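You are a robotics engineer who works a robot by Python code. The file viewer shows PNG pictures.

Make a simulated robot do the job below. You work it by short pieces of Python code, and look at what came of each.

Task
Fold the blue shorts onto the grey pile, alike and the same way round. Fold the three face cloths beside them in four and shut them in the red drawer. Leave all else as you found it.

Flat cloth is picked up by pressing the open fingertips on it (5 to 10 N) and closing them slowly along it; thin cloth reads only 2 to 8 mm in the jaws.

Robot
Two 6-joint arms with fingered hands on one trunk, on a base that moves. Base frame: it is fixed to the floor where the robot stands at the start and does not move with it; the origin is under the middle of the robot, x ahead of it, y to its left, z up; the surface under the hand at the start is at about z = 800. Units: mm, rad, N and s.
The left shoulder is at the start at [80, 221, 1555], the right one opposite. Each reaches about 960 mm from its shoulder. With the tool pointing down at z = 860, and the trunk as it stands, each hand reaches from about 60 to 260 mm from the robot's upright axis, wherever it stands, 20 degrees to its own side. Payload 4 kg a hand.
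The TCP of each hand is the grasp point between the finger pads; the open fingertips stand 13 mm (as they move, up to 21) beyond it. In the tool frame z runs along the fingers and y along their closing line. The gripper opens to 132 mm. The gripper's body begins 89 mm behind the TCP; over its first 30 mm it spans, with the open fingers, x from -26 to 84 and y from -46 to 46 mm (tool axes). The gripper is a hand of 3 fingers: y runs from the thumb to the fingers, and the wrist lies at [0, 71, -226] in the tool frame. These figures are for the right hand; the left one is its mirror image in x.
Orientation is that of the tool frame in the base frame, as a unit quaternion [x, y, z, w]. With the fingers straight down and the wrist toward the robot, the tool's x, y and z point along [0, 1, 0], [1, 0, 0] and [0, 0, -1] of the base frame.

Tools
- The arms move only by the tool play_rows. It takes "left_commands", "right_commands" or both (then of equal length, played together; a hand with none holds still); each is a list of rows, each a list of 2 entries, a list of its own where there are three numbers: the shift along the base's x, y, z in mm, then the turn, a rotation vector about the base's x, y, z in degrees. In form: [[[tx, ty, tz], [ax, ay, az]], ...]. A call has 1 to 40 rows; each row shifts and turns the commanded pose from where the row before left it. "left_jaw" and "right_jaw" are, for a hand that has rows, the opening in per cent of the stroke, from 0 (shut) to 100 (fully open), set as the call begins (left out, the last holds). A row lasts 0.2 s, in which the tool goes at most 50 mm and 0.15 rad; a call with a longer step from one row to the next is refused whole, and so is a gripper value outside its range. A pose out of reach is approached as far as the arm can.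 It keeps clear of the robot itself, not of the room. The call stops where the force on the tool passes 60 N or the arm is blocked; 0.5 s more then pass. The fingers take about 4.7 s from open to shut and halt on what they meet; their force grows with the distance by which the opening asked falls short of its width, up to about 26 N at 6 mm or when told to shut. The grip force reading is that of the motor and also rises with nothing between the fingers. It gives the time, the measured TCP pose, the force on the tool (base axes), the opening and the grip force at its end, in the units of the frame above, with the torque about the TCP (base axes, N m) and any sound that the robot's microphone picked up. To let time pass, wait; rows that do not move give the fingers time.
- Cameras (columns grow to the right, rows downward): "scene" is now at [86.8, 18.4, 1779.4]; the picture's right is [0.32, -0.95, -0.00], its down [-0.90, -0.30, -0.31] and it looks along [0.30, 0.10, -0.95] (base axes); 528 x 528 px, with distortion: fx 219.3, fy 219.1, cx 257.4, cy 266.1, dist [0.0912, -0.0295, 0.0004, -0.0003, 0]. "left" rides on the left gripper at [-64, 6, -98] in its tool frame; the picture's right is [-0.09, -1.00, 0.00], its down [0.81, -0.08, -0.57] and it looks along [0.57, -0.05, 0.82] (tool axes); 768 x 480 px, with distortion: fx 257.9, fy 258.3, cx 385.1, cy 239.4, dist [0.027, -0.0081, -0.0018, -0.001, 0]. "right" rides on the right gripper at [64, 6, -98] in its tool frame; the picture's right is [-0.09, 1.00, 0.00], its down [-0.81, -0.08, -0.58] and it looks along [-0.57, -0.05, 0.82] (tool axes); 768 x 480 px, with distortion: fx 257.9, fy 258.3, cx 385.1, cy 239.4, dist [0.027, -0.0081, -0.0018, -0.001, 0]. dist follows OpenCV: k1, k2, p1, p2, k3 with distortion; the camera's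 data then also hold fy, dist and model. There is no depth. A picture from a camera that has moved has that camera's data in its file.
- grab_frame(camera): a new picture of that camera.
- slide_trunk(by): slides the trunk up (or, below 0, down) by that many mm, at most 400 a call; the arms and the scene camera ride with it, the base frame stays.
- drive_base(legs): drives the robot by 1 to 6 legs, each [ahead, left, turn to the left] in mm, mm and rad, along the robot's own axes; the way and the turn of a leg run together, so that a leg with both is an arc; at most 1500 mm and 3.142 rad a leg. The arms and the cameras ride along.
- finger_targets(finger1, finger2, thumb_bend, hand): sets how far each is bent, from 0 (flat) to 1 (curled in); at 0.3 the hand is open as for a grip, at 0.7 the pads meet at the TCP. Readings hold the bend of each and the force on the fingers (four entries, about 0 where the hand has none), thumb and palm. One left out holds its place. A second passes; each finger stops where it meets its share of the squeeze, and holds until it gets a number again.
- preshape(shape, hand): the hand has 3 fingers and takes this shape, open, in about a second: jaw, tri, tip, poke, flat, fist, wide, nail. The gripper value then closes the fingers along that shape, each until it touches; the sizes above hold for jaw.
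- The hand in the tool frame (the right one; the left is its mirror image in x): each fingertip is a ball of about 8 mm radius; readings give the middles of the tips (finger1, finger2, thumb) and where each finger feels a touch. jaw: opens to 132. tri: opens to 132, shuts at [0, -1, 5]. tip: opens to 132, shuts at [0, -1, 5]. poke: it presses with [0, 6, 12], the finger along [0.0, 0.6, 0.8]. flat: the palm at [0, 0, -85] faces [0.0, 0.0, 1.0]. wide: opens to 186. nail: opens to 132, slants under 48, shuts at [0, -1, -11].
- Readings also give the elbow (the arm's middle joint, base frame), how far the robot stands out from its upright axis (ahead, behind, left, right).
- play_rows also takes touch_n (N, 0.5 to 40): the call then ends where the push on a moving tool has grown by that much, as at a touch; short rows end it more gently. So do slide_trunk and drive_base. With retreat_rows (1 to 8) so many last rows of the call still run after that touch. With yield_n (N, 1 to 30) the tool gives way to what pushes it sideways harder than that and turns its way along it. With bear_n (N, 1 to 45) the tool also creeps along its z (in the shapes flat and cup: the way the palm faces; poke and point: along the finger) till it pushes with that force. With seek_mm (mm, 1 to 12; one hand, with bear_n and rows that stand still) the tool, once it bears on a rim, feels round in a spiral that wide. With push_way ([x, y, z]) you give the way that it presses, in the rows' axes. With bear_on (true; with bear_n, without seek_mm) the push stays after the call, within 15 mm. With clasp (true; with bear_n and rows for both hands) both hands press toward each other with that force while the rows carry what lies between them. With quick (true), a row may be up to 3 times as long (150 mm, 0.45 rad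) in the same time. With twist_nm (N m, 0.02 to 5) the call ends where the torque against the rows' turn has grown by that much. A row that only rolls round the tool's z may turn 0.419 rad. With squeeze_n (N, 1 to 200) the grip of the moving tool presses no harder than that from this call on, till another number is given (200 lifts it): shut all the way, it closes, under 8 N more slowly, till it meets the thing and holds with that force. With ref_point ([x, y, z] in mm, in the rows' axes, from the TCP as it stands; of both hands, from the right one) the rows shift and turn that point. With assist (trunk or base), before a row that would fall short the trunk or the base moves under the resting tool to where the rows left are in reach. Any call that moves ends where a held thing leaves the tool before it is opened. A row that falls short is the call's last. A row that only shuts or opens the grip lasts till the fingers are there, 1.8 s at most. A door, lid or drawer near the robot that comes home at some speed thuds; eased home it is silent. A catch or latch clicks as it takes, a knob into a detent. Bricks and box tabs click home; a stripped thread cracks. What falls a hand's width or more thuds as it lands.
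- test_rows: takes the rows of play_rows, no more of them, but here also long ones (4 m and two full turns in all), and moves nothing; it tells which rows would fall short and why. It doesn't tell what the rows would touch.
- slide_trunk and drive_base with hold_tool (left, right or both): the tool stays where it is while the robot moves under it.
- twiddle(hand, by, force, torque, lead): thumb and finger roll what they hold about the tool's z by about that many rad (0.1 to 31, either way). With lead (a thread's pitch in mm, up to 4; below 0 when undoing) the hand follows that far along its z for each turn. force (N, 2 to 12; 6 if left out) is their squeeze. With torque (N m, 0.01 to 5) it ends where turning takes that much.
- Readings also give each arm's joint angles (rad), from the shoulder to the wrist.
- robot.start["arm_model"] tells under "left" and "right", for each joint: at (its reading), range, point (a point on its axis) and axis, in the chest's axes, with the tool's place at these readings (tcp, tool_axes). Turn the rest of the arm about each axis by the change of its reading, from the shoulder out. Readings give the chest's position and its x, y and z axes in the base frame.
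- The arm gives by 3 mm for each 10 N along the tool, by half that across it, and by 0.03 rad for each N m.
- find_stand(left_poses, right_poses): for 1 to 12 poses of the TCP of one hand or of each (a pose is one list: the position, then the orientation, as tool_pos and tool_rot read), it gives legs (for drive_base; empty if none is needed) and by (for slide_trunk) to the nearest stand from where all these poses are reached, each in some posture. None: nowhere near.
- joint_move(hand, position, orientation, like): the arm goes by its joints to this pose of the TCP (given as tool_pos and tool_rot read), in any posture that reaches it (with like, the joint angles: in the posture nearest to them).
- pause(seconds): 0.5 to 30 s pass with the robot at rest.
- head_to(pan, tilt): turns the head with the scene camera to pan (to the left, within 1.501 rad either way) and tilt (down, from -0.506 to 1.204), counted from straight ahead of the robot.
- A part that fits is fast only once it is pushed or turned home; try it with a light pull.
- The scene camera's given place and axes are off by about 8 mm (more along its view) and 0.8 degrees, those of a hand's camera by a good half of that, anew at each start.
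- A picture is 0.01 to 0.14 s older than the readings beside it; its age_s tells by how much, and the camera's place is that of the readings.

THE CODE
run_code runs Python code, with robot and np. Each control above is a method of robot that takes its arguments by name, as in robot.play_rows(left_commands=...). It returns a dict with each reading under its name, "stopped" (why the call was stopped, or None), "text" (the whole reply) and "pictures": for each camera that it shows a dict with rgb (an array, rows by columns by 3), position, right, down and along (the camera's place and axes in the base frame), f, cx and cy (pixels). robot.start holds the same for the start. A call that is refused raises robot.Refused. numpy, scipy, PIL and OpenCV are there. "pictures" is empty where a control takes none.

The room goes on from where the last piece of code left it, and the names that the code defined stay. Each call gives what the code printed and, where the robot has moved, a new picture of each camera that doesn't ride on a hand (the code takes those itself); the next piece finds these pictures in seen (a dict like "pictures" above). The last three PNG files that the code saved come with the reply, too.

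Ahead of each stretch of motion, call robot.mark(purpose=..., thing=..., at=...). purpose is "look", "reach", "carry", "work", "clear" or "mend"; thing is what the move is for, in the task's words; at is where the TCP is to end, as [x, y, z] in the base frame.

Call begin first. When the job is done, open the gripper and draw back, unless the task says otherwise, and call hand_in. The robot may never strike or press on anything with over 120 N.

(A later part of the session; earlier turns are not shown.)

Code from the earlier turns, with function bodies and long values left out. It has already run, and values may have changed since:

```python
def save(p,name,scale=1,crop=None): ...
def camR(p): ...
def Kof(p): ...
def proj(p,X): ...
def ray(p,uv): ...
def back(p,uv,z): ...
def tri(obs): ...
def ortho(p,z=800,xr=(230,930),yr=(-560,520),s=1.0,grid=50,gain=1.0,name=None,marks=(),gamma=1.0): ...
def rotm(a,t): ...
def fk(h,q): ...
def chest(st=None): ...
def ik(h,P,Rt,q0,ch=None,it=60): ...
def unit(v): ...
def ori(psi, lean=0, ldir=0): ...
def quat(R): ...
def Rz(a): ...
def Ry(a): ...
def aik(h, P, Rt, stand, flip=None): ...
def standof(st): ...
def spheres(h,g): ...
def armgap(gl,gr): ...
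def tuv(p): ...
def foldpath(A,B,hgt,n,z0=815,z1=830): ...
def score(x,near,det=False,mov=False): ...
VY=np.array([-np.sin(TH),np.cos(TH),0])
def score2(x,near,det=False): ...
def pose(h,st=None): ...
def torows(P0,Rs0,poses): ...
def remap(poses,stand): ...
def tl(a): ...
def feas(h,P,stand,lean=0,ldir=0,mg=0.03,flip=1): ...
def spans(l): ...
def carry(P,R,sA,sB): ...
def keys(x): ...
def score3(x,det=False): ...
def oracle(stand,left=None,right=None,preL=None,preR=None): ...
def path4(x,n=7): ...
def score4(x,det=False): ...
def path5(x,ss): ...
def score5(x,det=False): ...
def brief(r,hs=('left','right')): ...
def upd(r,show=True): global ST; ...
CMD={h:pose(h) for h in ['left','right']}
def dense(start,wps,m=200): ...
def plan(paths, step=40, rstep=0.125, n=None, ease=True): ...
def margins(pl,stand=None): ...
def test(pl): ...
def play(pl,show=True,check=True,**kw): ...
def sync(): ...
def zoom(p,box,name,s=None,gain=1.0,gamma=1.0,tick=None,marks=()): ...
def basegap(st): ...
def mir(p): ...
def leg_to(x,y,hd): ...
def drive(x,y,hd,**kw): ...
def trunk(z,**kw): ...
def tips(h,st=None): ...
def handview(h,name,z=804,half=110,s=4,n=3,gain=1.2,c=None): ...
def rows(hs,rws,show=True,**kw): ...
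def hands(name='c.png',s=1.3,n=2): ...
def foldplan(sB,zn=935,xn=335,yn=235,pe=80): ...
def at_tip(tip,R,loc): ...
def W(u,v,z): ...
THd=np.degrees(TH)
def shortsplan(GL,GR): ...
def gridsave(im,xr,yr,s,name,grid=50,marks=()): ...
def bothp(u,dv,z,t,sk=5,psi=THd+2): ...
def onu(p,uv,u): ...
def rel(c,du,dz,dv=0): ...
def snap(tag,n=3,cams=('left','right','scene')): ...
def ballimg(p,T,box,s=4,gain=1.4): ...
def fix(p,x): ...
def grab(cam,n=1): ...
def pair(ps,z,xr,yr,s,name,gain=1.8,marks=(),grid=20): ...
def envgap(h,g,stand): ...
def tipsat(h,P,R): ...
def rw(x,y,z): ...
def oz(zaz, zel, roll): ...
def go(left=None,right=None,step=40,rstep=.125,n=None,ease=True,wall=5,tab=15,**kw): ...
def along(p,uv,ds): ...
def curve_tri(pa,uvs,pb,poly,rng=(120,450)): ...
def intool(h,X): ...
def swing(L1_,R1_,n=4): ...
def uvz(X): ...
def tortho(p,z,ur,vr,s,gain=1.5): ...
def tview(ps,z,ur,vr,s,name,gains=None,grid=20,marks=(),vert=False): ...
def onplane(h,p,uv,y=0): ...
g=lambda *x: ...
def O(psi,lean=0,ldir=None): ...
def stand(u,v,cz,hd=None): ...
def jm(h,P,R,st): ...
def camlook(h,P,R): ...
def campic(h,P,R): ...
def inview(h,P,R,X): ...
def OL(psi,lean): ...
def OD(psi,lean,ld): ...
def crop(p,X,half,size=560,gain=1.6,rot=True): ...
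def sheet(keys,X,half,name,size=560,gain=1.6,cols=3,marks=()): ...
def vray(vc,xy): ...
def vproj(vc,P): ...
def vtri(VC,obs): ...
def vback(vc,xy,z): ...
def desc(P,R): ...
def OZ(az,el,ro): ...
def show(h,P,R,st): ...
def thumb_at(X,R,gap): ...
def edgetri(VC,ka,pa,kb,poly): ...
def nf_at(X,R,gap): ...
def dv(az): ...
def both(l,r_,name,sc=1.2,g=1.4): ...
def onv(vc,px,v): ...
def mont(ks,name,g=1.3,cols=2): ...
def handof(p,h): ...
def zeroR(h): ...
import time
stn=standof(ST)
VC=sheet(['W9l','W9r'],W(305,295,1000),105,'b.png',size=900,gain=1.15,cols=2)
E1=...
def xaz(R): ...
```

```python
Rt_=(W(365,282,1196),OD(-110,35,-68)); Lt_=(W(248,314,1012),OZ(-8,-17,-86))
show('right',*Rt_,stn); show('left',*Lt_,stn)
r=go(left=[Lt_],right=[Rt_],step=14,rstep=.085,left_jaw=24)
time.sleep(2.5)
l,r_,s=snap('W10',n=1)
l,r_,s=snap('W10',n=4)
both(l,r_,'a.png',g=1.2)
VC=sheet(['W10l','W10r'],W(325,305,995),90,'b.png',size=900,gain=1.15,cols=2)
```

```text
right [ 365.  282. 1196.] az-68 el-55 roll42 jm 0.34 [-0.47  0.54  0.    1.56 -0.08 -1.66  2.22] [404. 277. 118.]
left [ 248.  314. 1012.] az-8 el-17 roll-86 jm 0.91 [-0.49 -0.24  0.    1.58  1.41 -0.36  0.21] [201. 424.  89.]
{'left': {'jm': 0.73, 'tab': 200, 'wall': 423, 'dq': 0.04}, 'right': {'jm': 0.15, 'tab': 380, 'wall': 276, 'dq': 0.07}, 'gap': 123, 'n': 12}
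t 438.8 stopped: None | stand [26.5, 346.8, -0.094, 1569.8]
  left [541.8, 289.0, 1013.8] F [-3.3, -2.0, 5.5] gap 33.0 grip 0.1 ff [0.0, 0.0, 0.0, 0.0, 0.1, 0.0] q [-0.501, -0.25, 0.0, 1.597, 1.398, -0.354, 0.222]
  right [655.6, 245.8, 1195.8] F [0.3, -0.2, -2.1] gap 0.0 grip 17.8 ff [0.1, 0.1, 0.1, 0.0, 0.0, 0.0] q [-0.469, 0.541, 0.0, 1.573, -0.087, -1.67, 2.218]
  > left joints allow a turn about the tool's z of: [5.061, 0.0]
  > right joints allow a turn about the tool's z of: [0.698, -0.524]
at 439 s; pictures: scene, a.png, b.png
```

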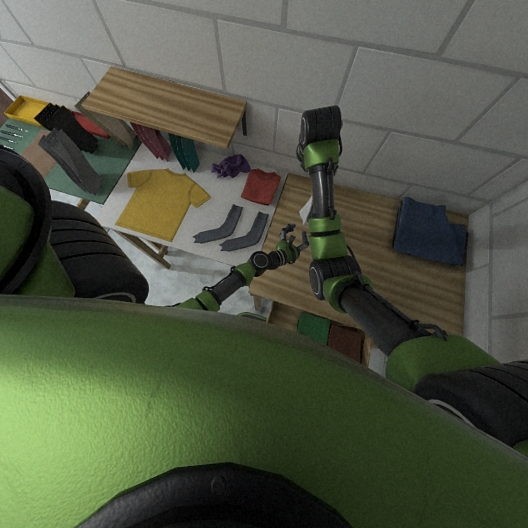

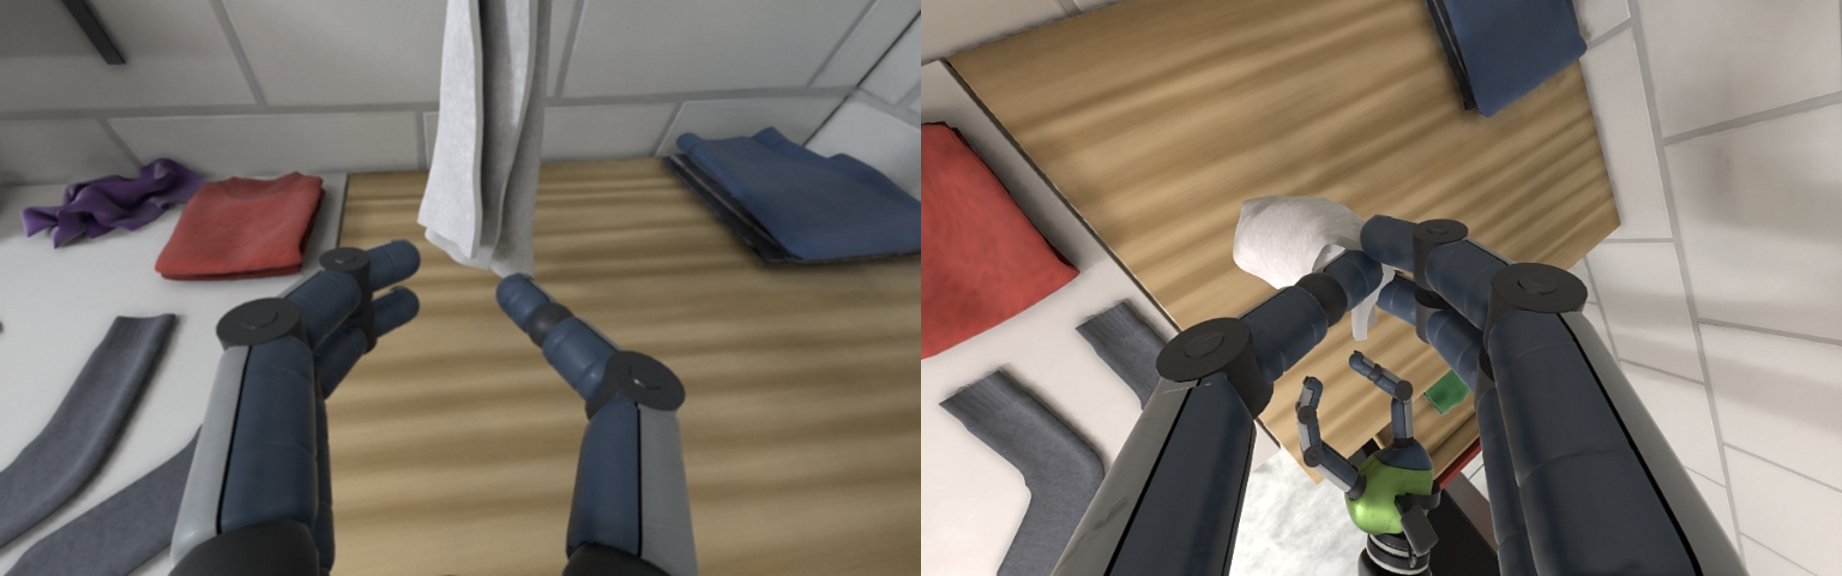

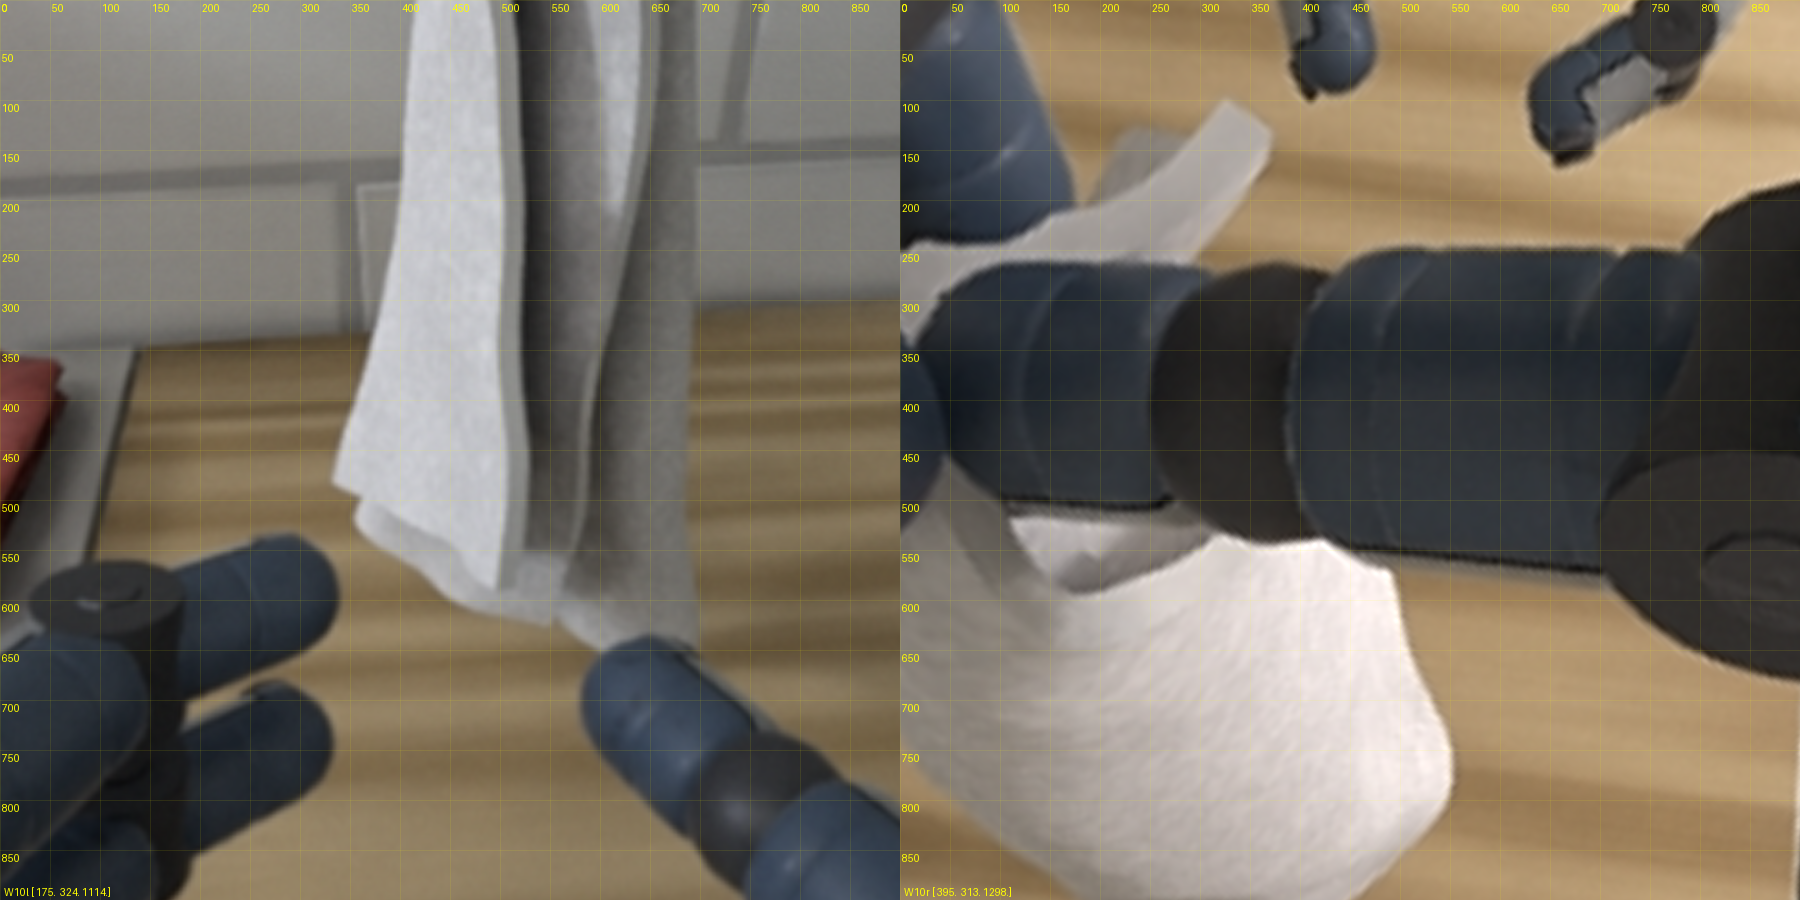

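```python
C1=vtri(VC,{'W10l':(505,588),'W10r':(490,570)}); G_=pose('right')[0]; print(np.linalg.norm(C1-G_))
d_=vray(VC['W10l'],(505,588))
for t_ in range(180,240,8):
    Q=VC['W10l']['pos']+t_*d_; print(t_,uvz(Q),round(np.linalg.norm(Q-G_)),np.round(vproj(VC['W10r'],Q)))
E3=edgetri(VC,'W10l',[(470,560),(440,535),(400,515),(360,497),(333,483)],'W10r',[(490,570),(505,640),(535,710),(552,770),(540,810),(490,860),(440,905),(380,940)])
for xy in [(516,500),(514,400),(512,300),(513,200),(508,100)]:
    d_=vray(VC['W10l'],xy); 
    # edge taken in the upright plane through grip and corner
    n_=np.cross(C1-G_,VY); t_=(C1-VC['W10l']['pos'])@n_/(d_@n_); Q=VC['W10l']['pos']+t_*d_; print(xy,uvz(Q),round(np.linalg.norm(Q-C1)),np.round(vproj(VC['W10r'],Q)))
print(np.round([uvz(t) for t in tips('left')]))
```

```text
[338. 303. 942.] [array([-54.,  -2.]), array([-55., -17.])]
255.79880354303953
180 [297. 298. 984.] 223 [433. 328.]
188 [302. 297. 978.] 227 [425. 360.]
196 [307. 296. 972.] 231 [417. 390.]
204 [313. 295. 967.] 236 [410. 420.]
212 [318. 294. 961.] 240 [402. 449.]
220 [324. 293. 955.] 245 [395. 478.]
228 [329. 291. 949.] 249 [388. 506.]
236 [334. 290. 943.] 254 [381. 533.]
(470, 560) 14.45 [429. 284. 859.]
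(440, 535) 3.65 [429. 295. 873.]
(400, 515) 0.05 [420. 310. 892.]
(360, 497) 0.03 [406. 323. 914.]
(333, 483) 0.01 [396. 331. 929.]
(516, 500) [340. 288. 966.] 29 [361. 538.]
(514, 400) [343. 289. 993.] 53 [357. 530.]
(512, 300) [ 346.  290. 1016.] 76 [353. 522.]
(513, 200) [ 348.  290. 1037.] 96 [345. 513.]
(508, 100) [ 350.  291. 1055.] 114 [344. 505.]
[[ 260.  335. 1025.]
 [ 252.  339. 1002.]
 [ 248.  289. 1011.]]
at 439 s; pictures: none, as the robot has not moved
```

```python
def onsphere(vc,xy,C,rad,far=True):
    d=vray(vc,xy);o=vc['pos']-C;b=o@d;disc=b*b-(o@o-rad*rad)
    return vc['pos']+(-b+np.sqrt(max(disc,0))*(1 if far else -1))*d
C1=onsphere(VC['W10l'],(506,588),G_,236);print(uvz(C1))
prev=C1;sarc=0
for xy in [(480,575),(460,550),(435,533),(400,515),(360,497),(333,483)]:
    s_=sarc+10
    for it in range(30):
        Q=onsphere(VC['W10l'],xy,G_,np.hypot(236,s_));s_=.5*s_+.5*(sarc+np.linalg.norm(Q-prev))
    sarc=s_;prev=Q;print(xy,uvz(Q),round(sarc),np.round(vproj(VC['W10r'],Q)))
for xy,s_ in [((516,500),None),((514,400),None),((512,300),None)]:
    d_=vray(VC['W10l'],xy);n_=np.cross(C1-G_,VY); t_=(C1-VC['W10l']['pos'])@n_/(d_@n_); Q=VC['W10l']['pos']+t_*d_; print(xy,uvz(Q),round(np.linalg.norm(Q-C1)))
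for az,el in [(-8,-17),(0,-17),(0,-24),(6,-20),(6,-26),(12,-22)]:
    show('left',W(326,299,990),OZ(az,el,-86),stn)
```

```text
[313. 294. 966.]
(480, 575) [319. 299. 965.] 7 [427. 450.]
(460, 550) [329. 302. 963.] 18 [434. 500.]
(435, 533) [337. 307. 961.] 27 [452. 538.]
(400, 515) [346. 314. 960.] 39 [480. 584.]
(360, 497) [356. 323. 958.] 53 [517. 634.]
(333, 483) [364. 330. 956.] 63 [542. 675.]
(516, 500) [318. 292. 986.] 21
(514, 400) [ 323.  293. 1008.] 43
(512, 300) [ 327.  293. 1027.] 63
left [326. 299. 990.] az-8 el-17 roll-86 jm 1.04 [-0.43 -0.02  0.    1.3   1.55 -0.42  0.03] [179. 346.  86.]
left [326. 299. 990.] az0 el-17 roll-86 jm 1.02 [-0.52 -0.01  0.    1.29  1.64 -0.2   0.01] [179. 346.  85.]
left [326. 299. 990.] az0 el-24 roll-86 jm 1.14 [-0.5  -0.01  0.    1.37  0.99 -0.28  0.74] [193. 346.  85.]
left [326. 299. 990.] az6 el-20 roll-86 jm 1.06 [-0.57  0.    0.    1.31  0.84 -0.08  0.89] [185. 346.  83.]
left [326. 299. 990.] az6 el-26 roll-86 jm 1.16 [-0.56  0.    0.    1.38  0.46 -0.22  1.34] [197. 345.  84.]
left [326. 299. 990.] az12 el-22 roll-86 jm 0.5 [-0.62  0.03  0.    1.3  -0.71 -0.13  2.5 ] [189. 346.  81.]
at 439 s; pictures: none, as the robot has not moved
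```

```python
Rg=OZ(-2,-23,-86)
Pg,_=thumb_at(W(328,277,989),Rg,27)
show('left',Pg,Rg,stn)
r=go(left=[(Pg-30*Rg[:,2],Rg),(Pg,Rg)],step=15,left_jaw=20)
time.sleep(1)
l,r_,s=snap('W11',n=4)
print(np.round([uvz(t) for t in tips('left')]))
VC2=sheet(['W11l','W11r'],W(325,298,985),65,'b.png',size=900,gain=1.15,cols=2,marks=[C1])
```

```text
left [326. 299. 992.] az-2 el-23 roll-86 jm 1.13 [-0.48 -0.02  0.    1.38  1.1  -0.32  0.6 ] [193. 346.  85.]
{'left': {'jm': 0.93, 'tab': 192, 'wall': 346, 'dq': 0.17}, 'gap': 92, 'n': 8}
t 441.3 stopped: None | stand [27.2, 346.5, -0.096, 1569.8]
  left [617.8, 267.1, 993.6] F [-3.8, -2.9, 5.1] gap 25.8 grip 0.0 ff [0.1, 0.1, 0.0, 0.0, 0.0, 0.0] q [-0.483, -0.028, 0.0, 1.396, 1.07, -0.323, 0.63]
  right [655.8, 246.0, 1195.7] F [0.1, 0.0, -1.9] gap 0.0 grip 18.0 ff [0.1, 0.0, 0.0, 0.0, 0.1, 0.0] q [-0.471, 0.541, 0.0, 1.573, -0.087, -1.67, 2.218]
  > left joints allow a turn about the tool's z of: [5.236, 0.0]
[[ 336.  319. 1004.]
 [ 327.  321.  982.]
 [ 327.  278.  991.]]
at 443 s; pictures: scene, b.png
```

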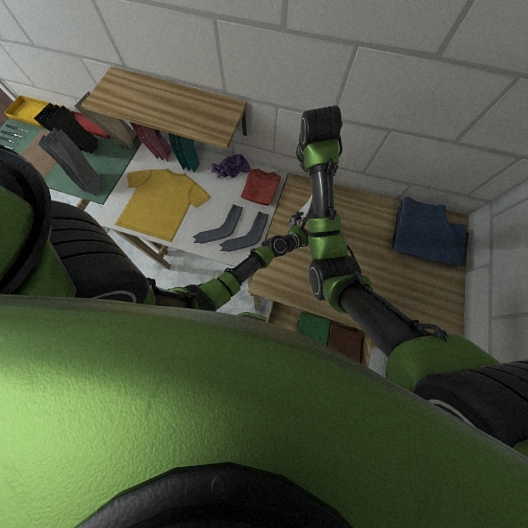

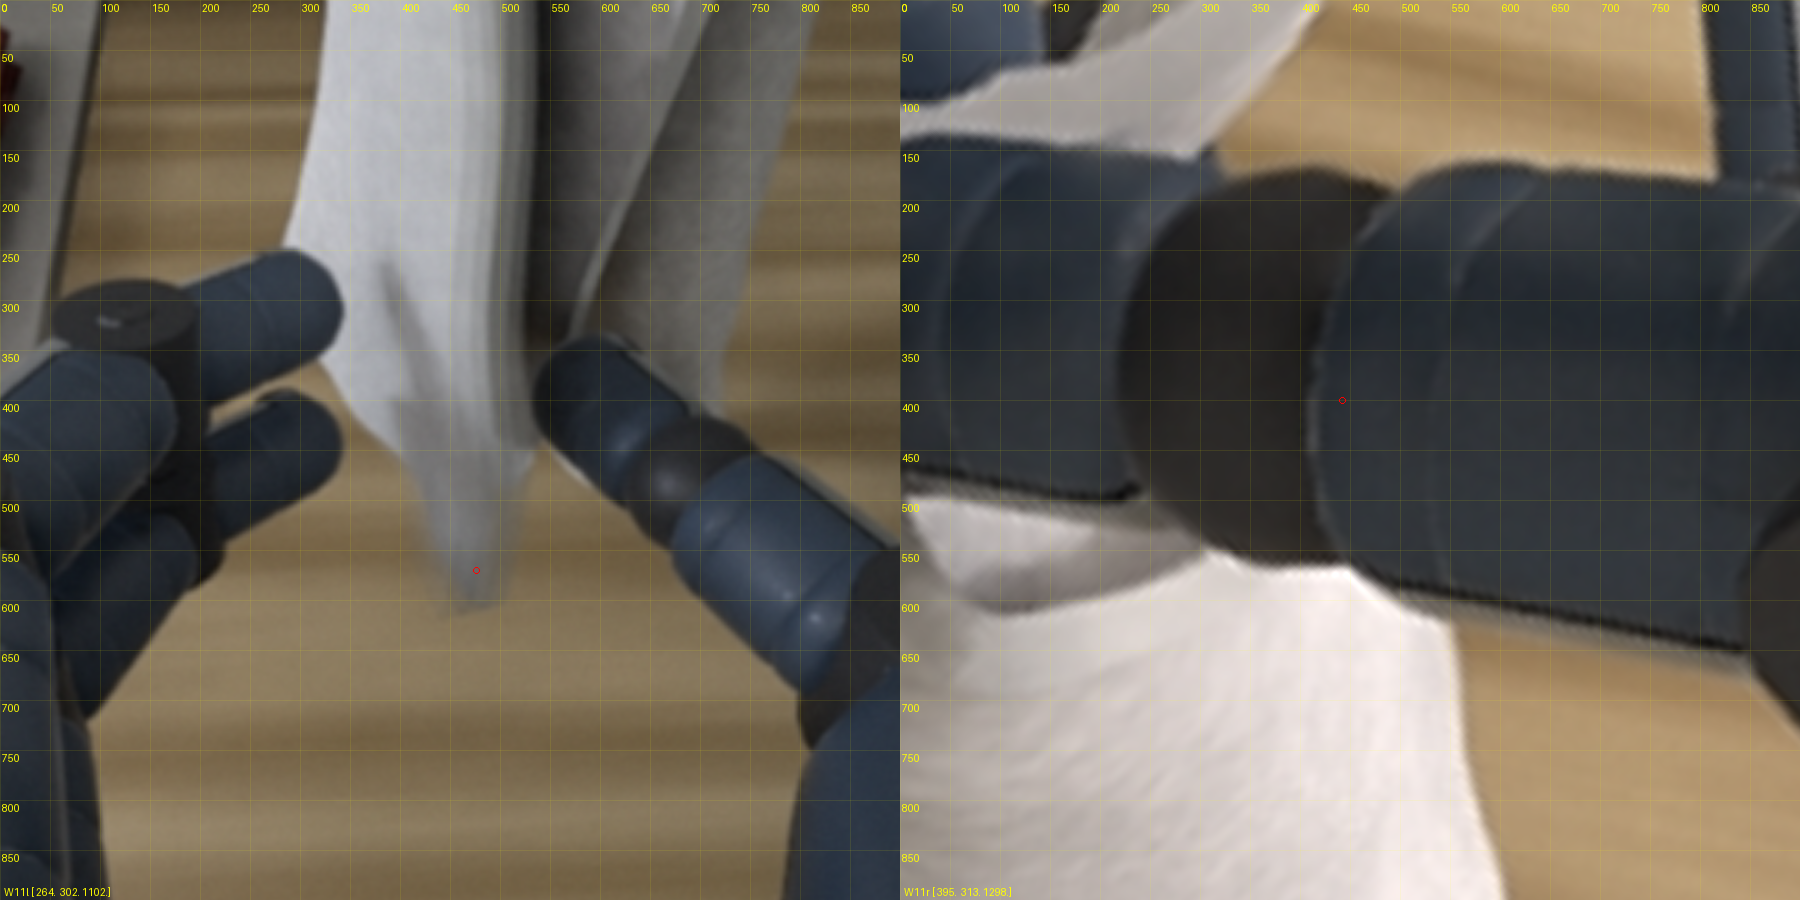

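```python
time.sleep(2)
l,r_,s=snap('W12',n=2)
VC2=sheet(['W12l','W10l'],W(320,298,980),55,'b.png',size=900,gain=1.25,cols=2,marks=[C1])
```

```text
at 443 s; pictures: b.png
```

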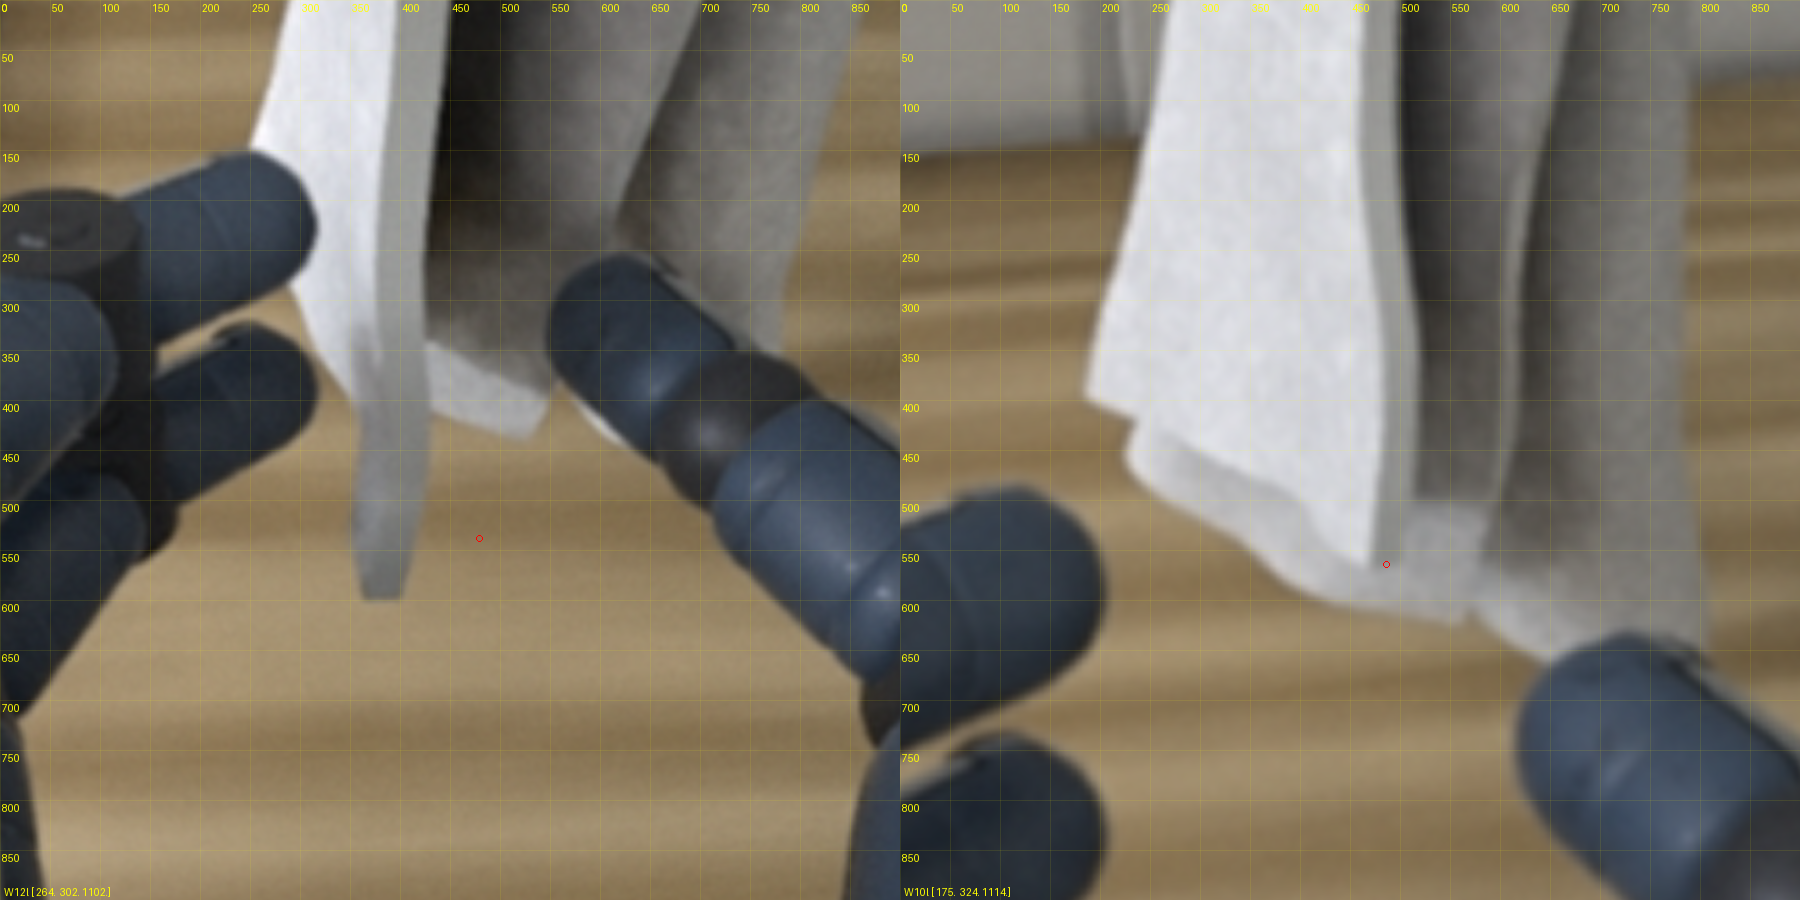

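```python
Cn=onsphere(VC2['W12l'],(382,598),G_,236);P_,R_=pose('left');print(uvz(Cn),np.round(R_.T@(Cn-P_)))
r=rows(['left'],[[[0,0,0],[0,0,0]]]*5,left_jaw=0,squeeze_n=18)
l,r_,s=snap('W13',n=2)
both(l,r_,'a.png',g=1.2)
VC2=sheet(['W13l'],W(320,298,985),55,'b.png',size=900,gain=1.25,cols=1,marks=[C1])
```

```text
[305. 308. 969.] [31.  5. -9.]
t 446.0 stopped: None | stand [27.1, 346.6, -0.096, 1569.8]
  left [617.9, 267.2, 993.6] F [-3.5, -2.6, 5.5] gap 0.0 grip 18.4 ff [0.1, 0.0, 0.0, 0.1, 0.0, 0.0] q [-0.483, -0.028, 0.0, 1.396, 1.07, -0.325, 0.632]
  right [655.8, 246.0, 1195.6] F [0.0, -0.2, -2.4] gap 0.0 grip 18.1 ff [0.0, 0.0, 0.0, 0.0, 0.1, 0.0] q [-0.471, 0.541, 0.0, 1.573, -0.087, -1.67, 2.218]
  > left joints allow a turn about the tool's z of: [5.236, 0.0]
at 446 s; pictures: scene, a.png, b.png
```

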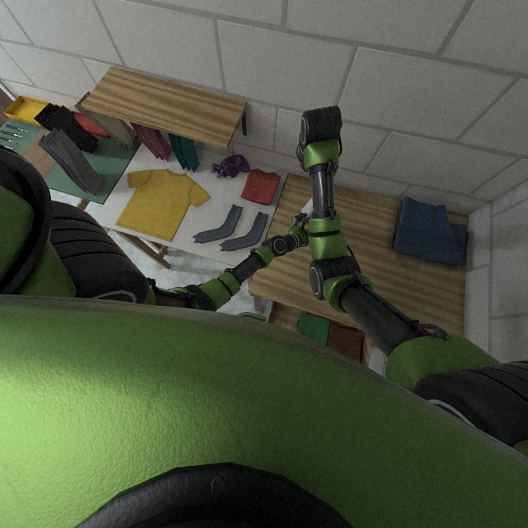

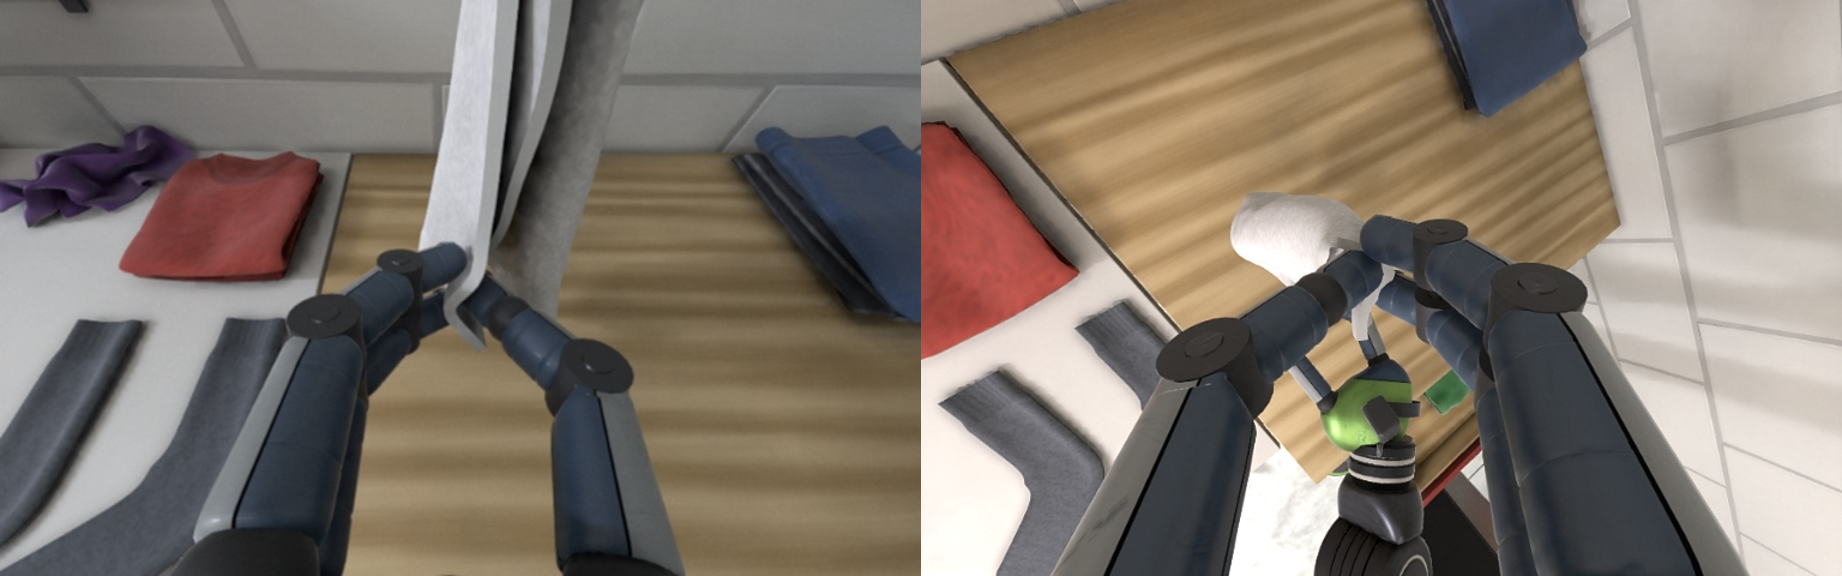

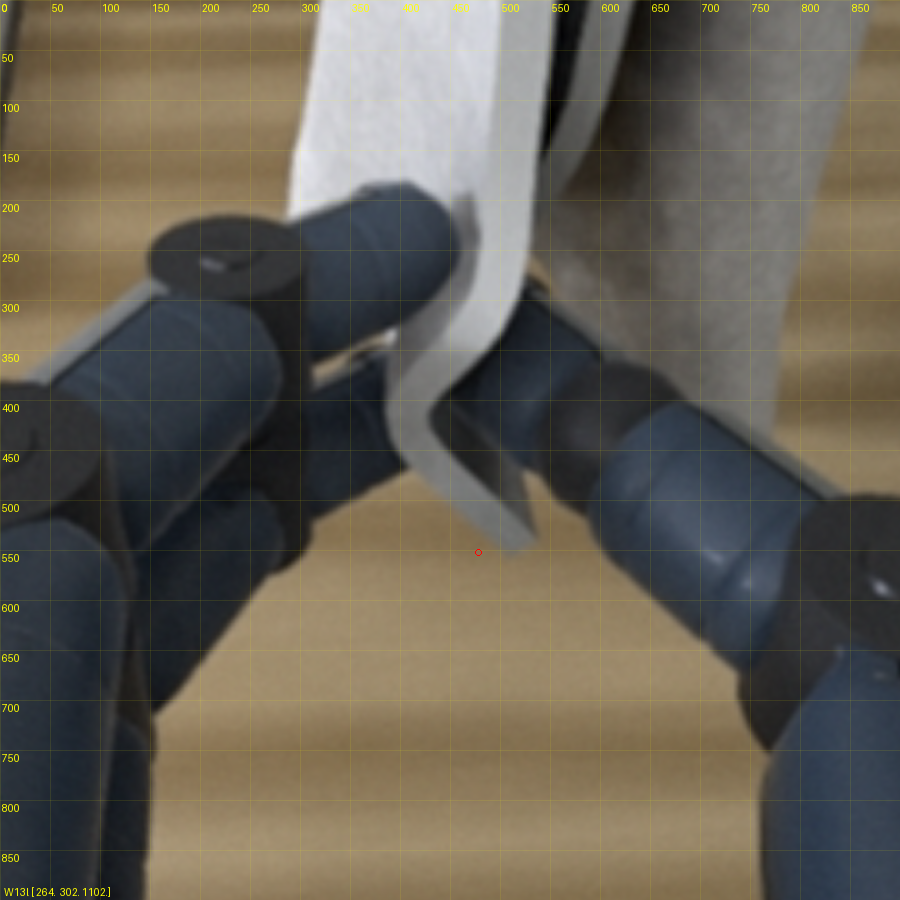

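```python
VM=248
L1_=(W(190,VM+104,1128),O(0,62)); R1_=(W(190,VM-104,1133),O(0,62))
Lp,Rp=swing(L1_,R1_,5)
pl=plan({'left':Lp,'right':Rp},step=22,rstep=.095)
print(margins(pl)); print(test(pl))
for (a,b) in list(zip(pl['left'],pl['right']))[::2]:
    ql=aik('left',*a,stn,1)[0];qr=aik('right',*b,stn,1)[0];d_=unit(b[0]-a[0])
    print(desc(*a),np.round(ql[1][4:],2),'|',desc(*b),np.round(qr[1][4:],2),round(np.linalg.norm(a[0]-b[0])),int(armgap(ql[2],qr[2])),np.round(a[1].T@d_,1),np.round(b[1].T@-d_,1))
```

```text
{'left': {'jm': 0.33, 'tab': 195, 'wall': 349, 'dq': 0.13}, 'right': {'jm': 0.19, 'tab': 343, 'wall': 281, 'dq': 0.11}, 'gap': 21, 'n': 22}
every row is in reach
[322. 302. 995.] az-2 el-23 roll-84 [ 1.01 -0.35  0.67] | [ 362.  278. 1196.] az-66 el-54 roll41 [-0.08 -1.68  2.18] 207 89 [-1.  -0.  -0.2] [-0.6 -0.5  0.7]
[ 309.  312. 1000.] az-2 el-24 roll-77 [ 0.76 -0.45  0.81] | [ 347.  260. 1196.] az-60 el-50 roll39 [-0.08 -1.73  2.01] 206 82 [-1.  -0.  -0.2] [-0.6 -0.6  0.5]
[ 295.  321. 1008.] az-2 el-24 roll-68 [ 0.58 -0.58  0.88] | [ 331.  242. 1196.] az-53 el-46 roll36 [-0.08 -1.77  1.83] 207 76 [-1.  -0.  -0.2] [-0.5 -0.8  0.4]
[ 281.  330. 1018.] az-2 el-25 roll-60 [ 0.44 -0.71  0.9 ] | [ 315.  225. 1194.] az-47 el-43 roll32 [-0.08 -1.8   1.64] 208 70 [-1.  -0.  -0.2] [-0.3 -0.9  0.2]
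[ 268.  338. 1030.] az-2 el-25 roll-52 [ 0.33 -0.84  0.9 ] | [ 298.  209. 1189.] az-40 el-39 roll28 [-0.08 -1.81  1.45] 207 63 [-1.  -0.  -0.2] [-0.1 -1.   0.1]
[ 254.  345. 1043.] az-2 el-26 roll-43 [ 0.23 -0.97  0.88] | [ 281.  194. 1183.] az-34 el-36 roll24 [-0.09 -1.81  1.26] 208 54 [-1.  -0.  -0.2] [ 0.1 -1.  -0. ]
[ 242.  350. 1057.] az-2 el-26 roll-35 [ 0.13 -1.11  0.85] | [ 264.  180. 1175.] az-27 el-34 roll20 [-0.09 -1.8   1.06] 208 48 [-1.  -0.  -0.1] [ 0.4 -0.9 -0.1]
[ 229.  354. 1073.] az-2 el-27 roll-27 [ 0.04 -1.25  0.82] | [ 246.  168. 1166.] az-21 el-32 roll15 [-0.09 -1.76  0.86] 208 48 [-1.  -0.  -0.1] [ 0.6 -0.8 -0.1]
[ 216.  355. 1090.] az-1 el-27 roll-18 [-0.05 -1.38  0.77] | [ 228.  159. 1156.] az-14 el-30 roll11 [-0.09 -1.71  0.65] 208 35 [-1.   0.  -0.1] [ 0.8 -0.6 -0.1]
[ 204.  354. 1107.] az-1 el-28 roll-10 [-0.14 -1.52  0.73] | [ 211.  151. 1146.] az-8 el-29 roll6 [-0.08 -1.65  0.44] 207 22 [-1.  0. -0.] [ 0.9 -0.3 -0.1]
[ 193.  353. 1124.] az-0 el-28 roll-2 [-0.23 -1.65  0.67] | [ 194.  145. 1136.] az-2 el-28 roll1 [-0.07 -1.59  0.23] 208 22 [-1.  0. -0.] [ 1.  -0.1 -0. ]
at 446 s; pictures: scene
```

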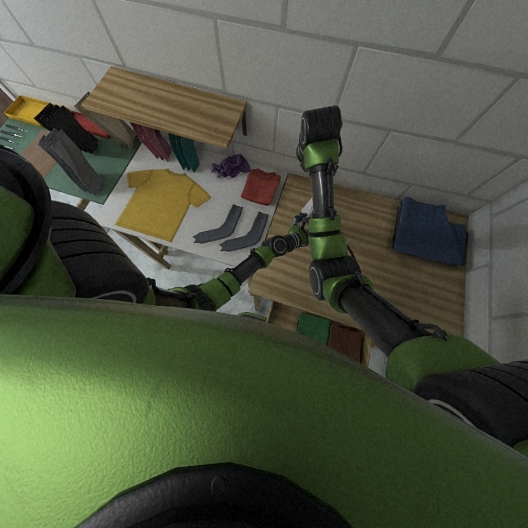

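```python
Lp2,Rp2=[],[]
for i,(a,b) in enumerate(zip(Lp,Rp)):
    sh=[10,14,12,6,1][i]/2; d_=unit(b[0]-a[0]); Lp2.append((a[0]+sh*d_,a[1])); Rp2.append((b[0]-sh*d_,b[1]))
robot.mark(purpose='carry',thing='white face cloth',at=L1_[0].tolist())
r=go(left=Lp2,right=Rp2,step=22,rstep=.095)
time.sleep(2)
l,r_,s=snap('W14',n=2)
both(l,r_,'a.png',g=1.2)
zoom(s,(230,150,400,320),'b.png',s=5,gain=1.4)
```

```text
{'left': {'jm': 0.33, 'tab': 196, 'wall': 349, 'dq': 0.13}, 'right': {'jm': 0.21, 'tab': 343, 'wall': 281, 'dq': 0.11}, 'gap': 18, 'n': 22}
t 451.5 stopped: None | stand [24.5, 346.0, -0.096, 1569.8]
  left [486.9, 331.2, 1128.2] F [1.1, -2.5, 2.4] gap 0.0 grip 18.4 ff [0.0, 0.0, 0.1, 0.0, 0.0, 0.0] q [-0.723, -0.206, 0.0, 2.19, -0.25, -1.689, 0.654]
  right [468.1, 124.7, 1133.3] F [1.9, 0.5, 0.4] gap 0.0 grip 18.3 ff [0.0, 0.0, 0.0, 0.1, 0.1, 0.1] q [-0.201, -0.396, 0.0, 2.351, -0.079, -1.578, 0.187]
  > left joints allow a turn about the tool's z of: [3.84, -1.92]
  > right joints allow a turn about the tool's z of: [2.618, -3.142]
at 455 s; pictures: scene, a.png, b.png
```

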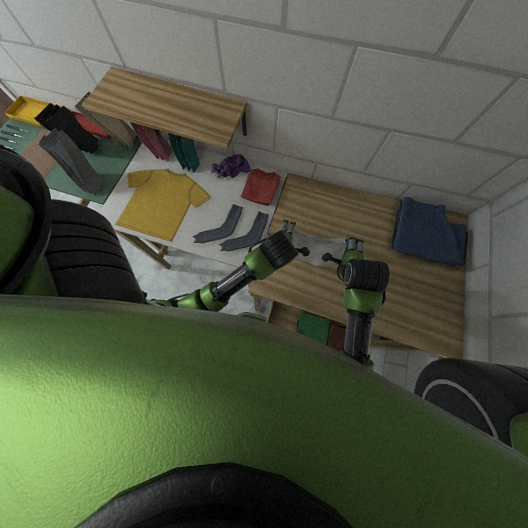

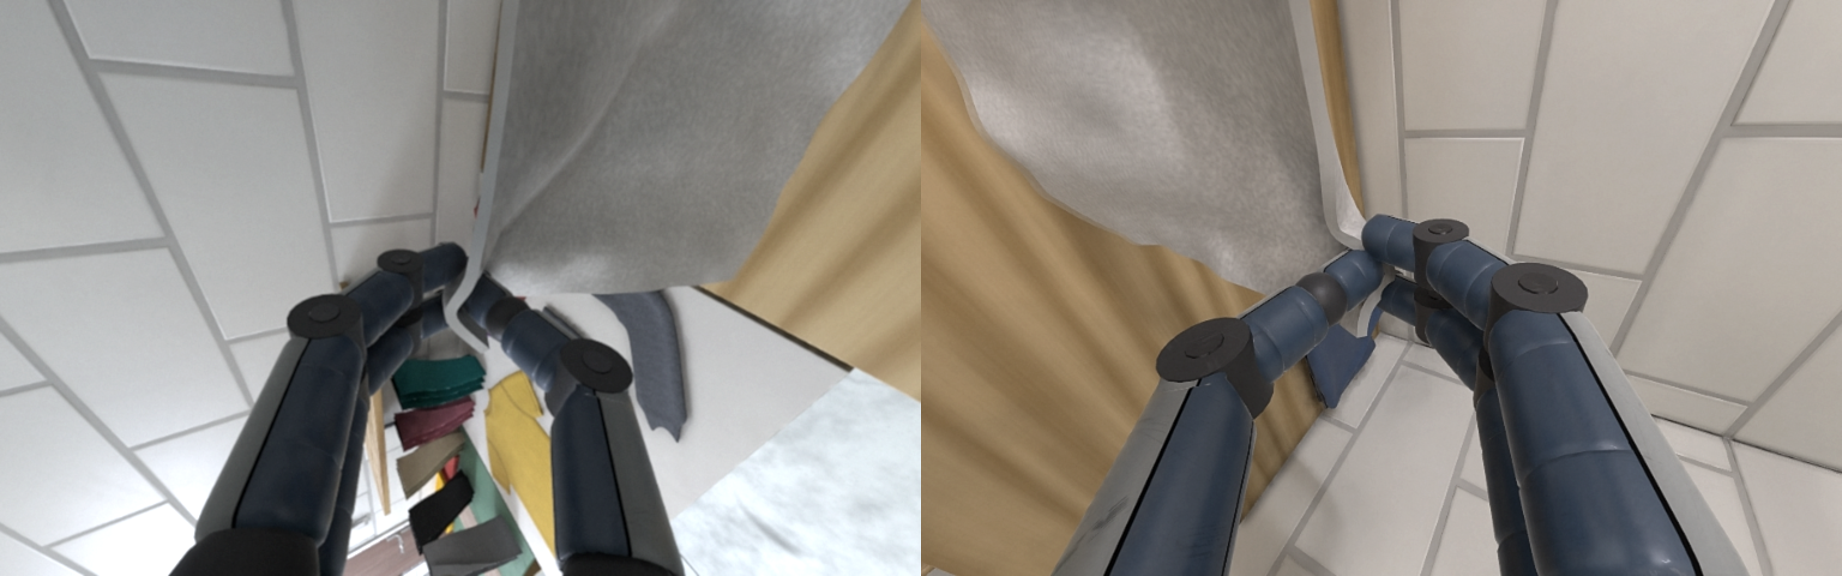

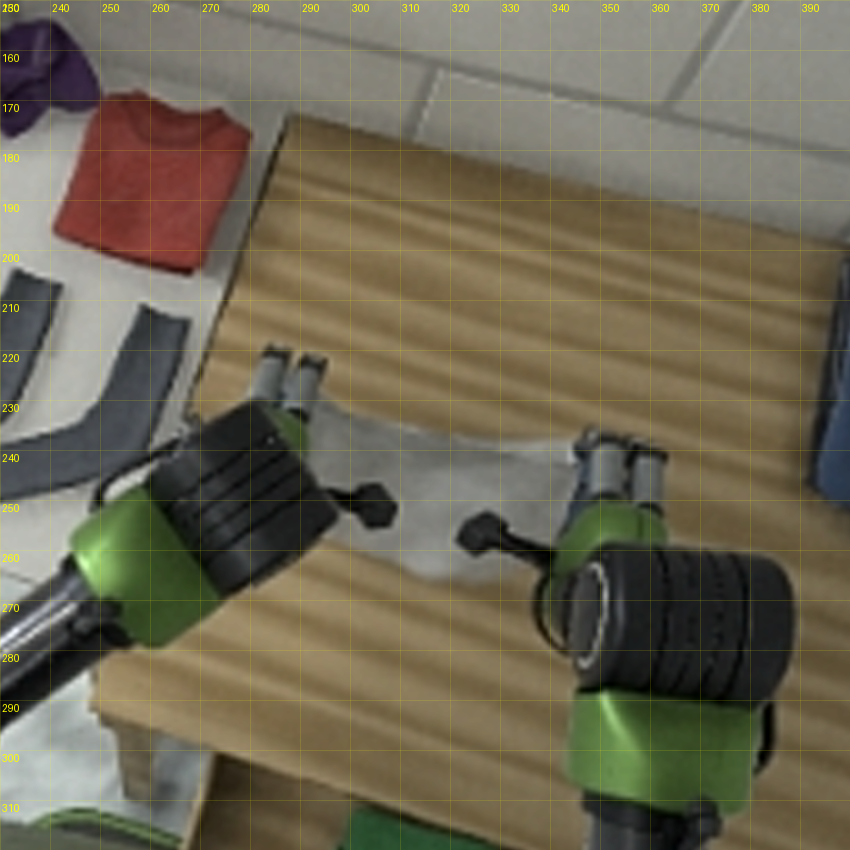

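```python
def pair(pts,half=106,dz=2.5,vm=None,du=0):
    vm=VM if vm is None else vm
    return [(W(u+du,vm+half,z-dz),O(0,t)) for u,z,t in pts],[(W(u-du,vm-half,z+dz),O(0,t)) for u,z,t in pts]
Lp,Rp=pair([(205,1088,62),(262,1045,59),(325,1000,55),(380,962,52),(415,938,50)])
robot.mark(purpose='work',thing='white face cloth (first fold)',at=Lp[-1][0].tolist())
r=go(left=Lp,right=Rp,step=26)
l,r_,s=snap('W15',n=3)
both(l,r_,'a.png',g=1.2)
tview([s,l,r_],803,(150,460),(70,430),1.7,'b.png',gains=[1.5,1.3,1.2])
```

```text
{'left': {'jm': 0.36, 'tab': 167, 'wall': 255, 'dq': 0.14}, 'right': {'jm': 0.25, 'tab': 172, 'wall': 255, 'dq': 0.13}, 'gap': 24, 'n': 14}
t 458.7 stopped: None | stand [27.4, 345.5, -0.096, 1569.8]
  left [711.3, 311.5, 935.5] F [0.3, -2.1, 2.1] gap 0.0 grip 17.5 ff [0.0, 0.0, 0.0, 0.1, 0.0, 0.0] q [-0.377, 0.415, 0.0, 0.953, -0.072, -1.201, 0.396]
  right [691.4, 101.7, 940.7] F [1.7, 0.8, -0.2] gap 0.0 grip 17.9 ff [0.0, 0.0, 0.0, 0.0, 0.1, 0.1] q [-0.089, 0.295, 0.0, 1.15, -0.021, -1.265, 0.093]
  > left joints allow a turn about the tool's z of: [3.491, -2.094]
  > right joints allow a turn about the tool's z of: [2.793, -3.142]
at 459 s; pictures: scene, a.png, b.png
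```

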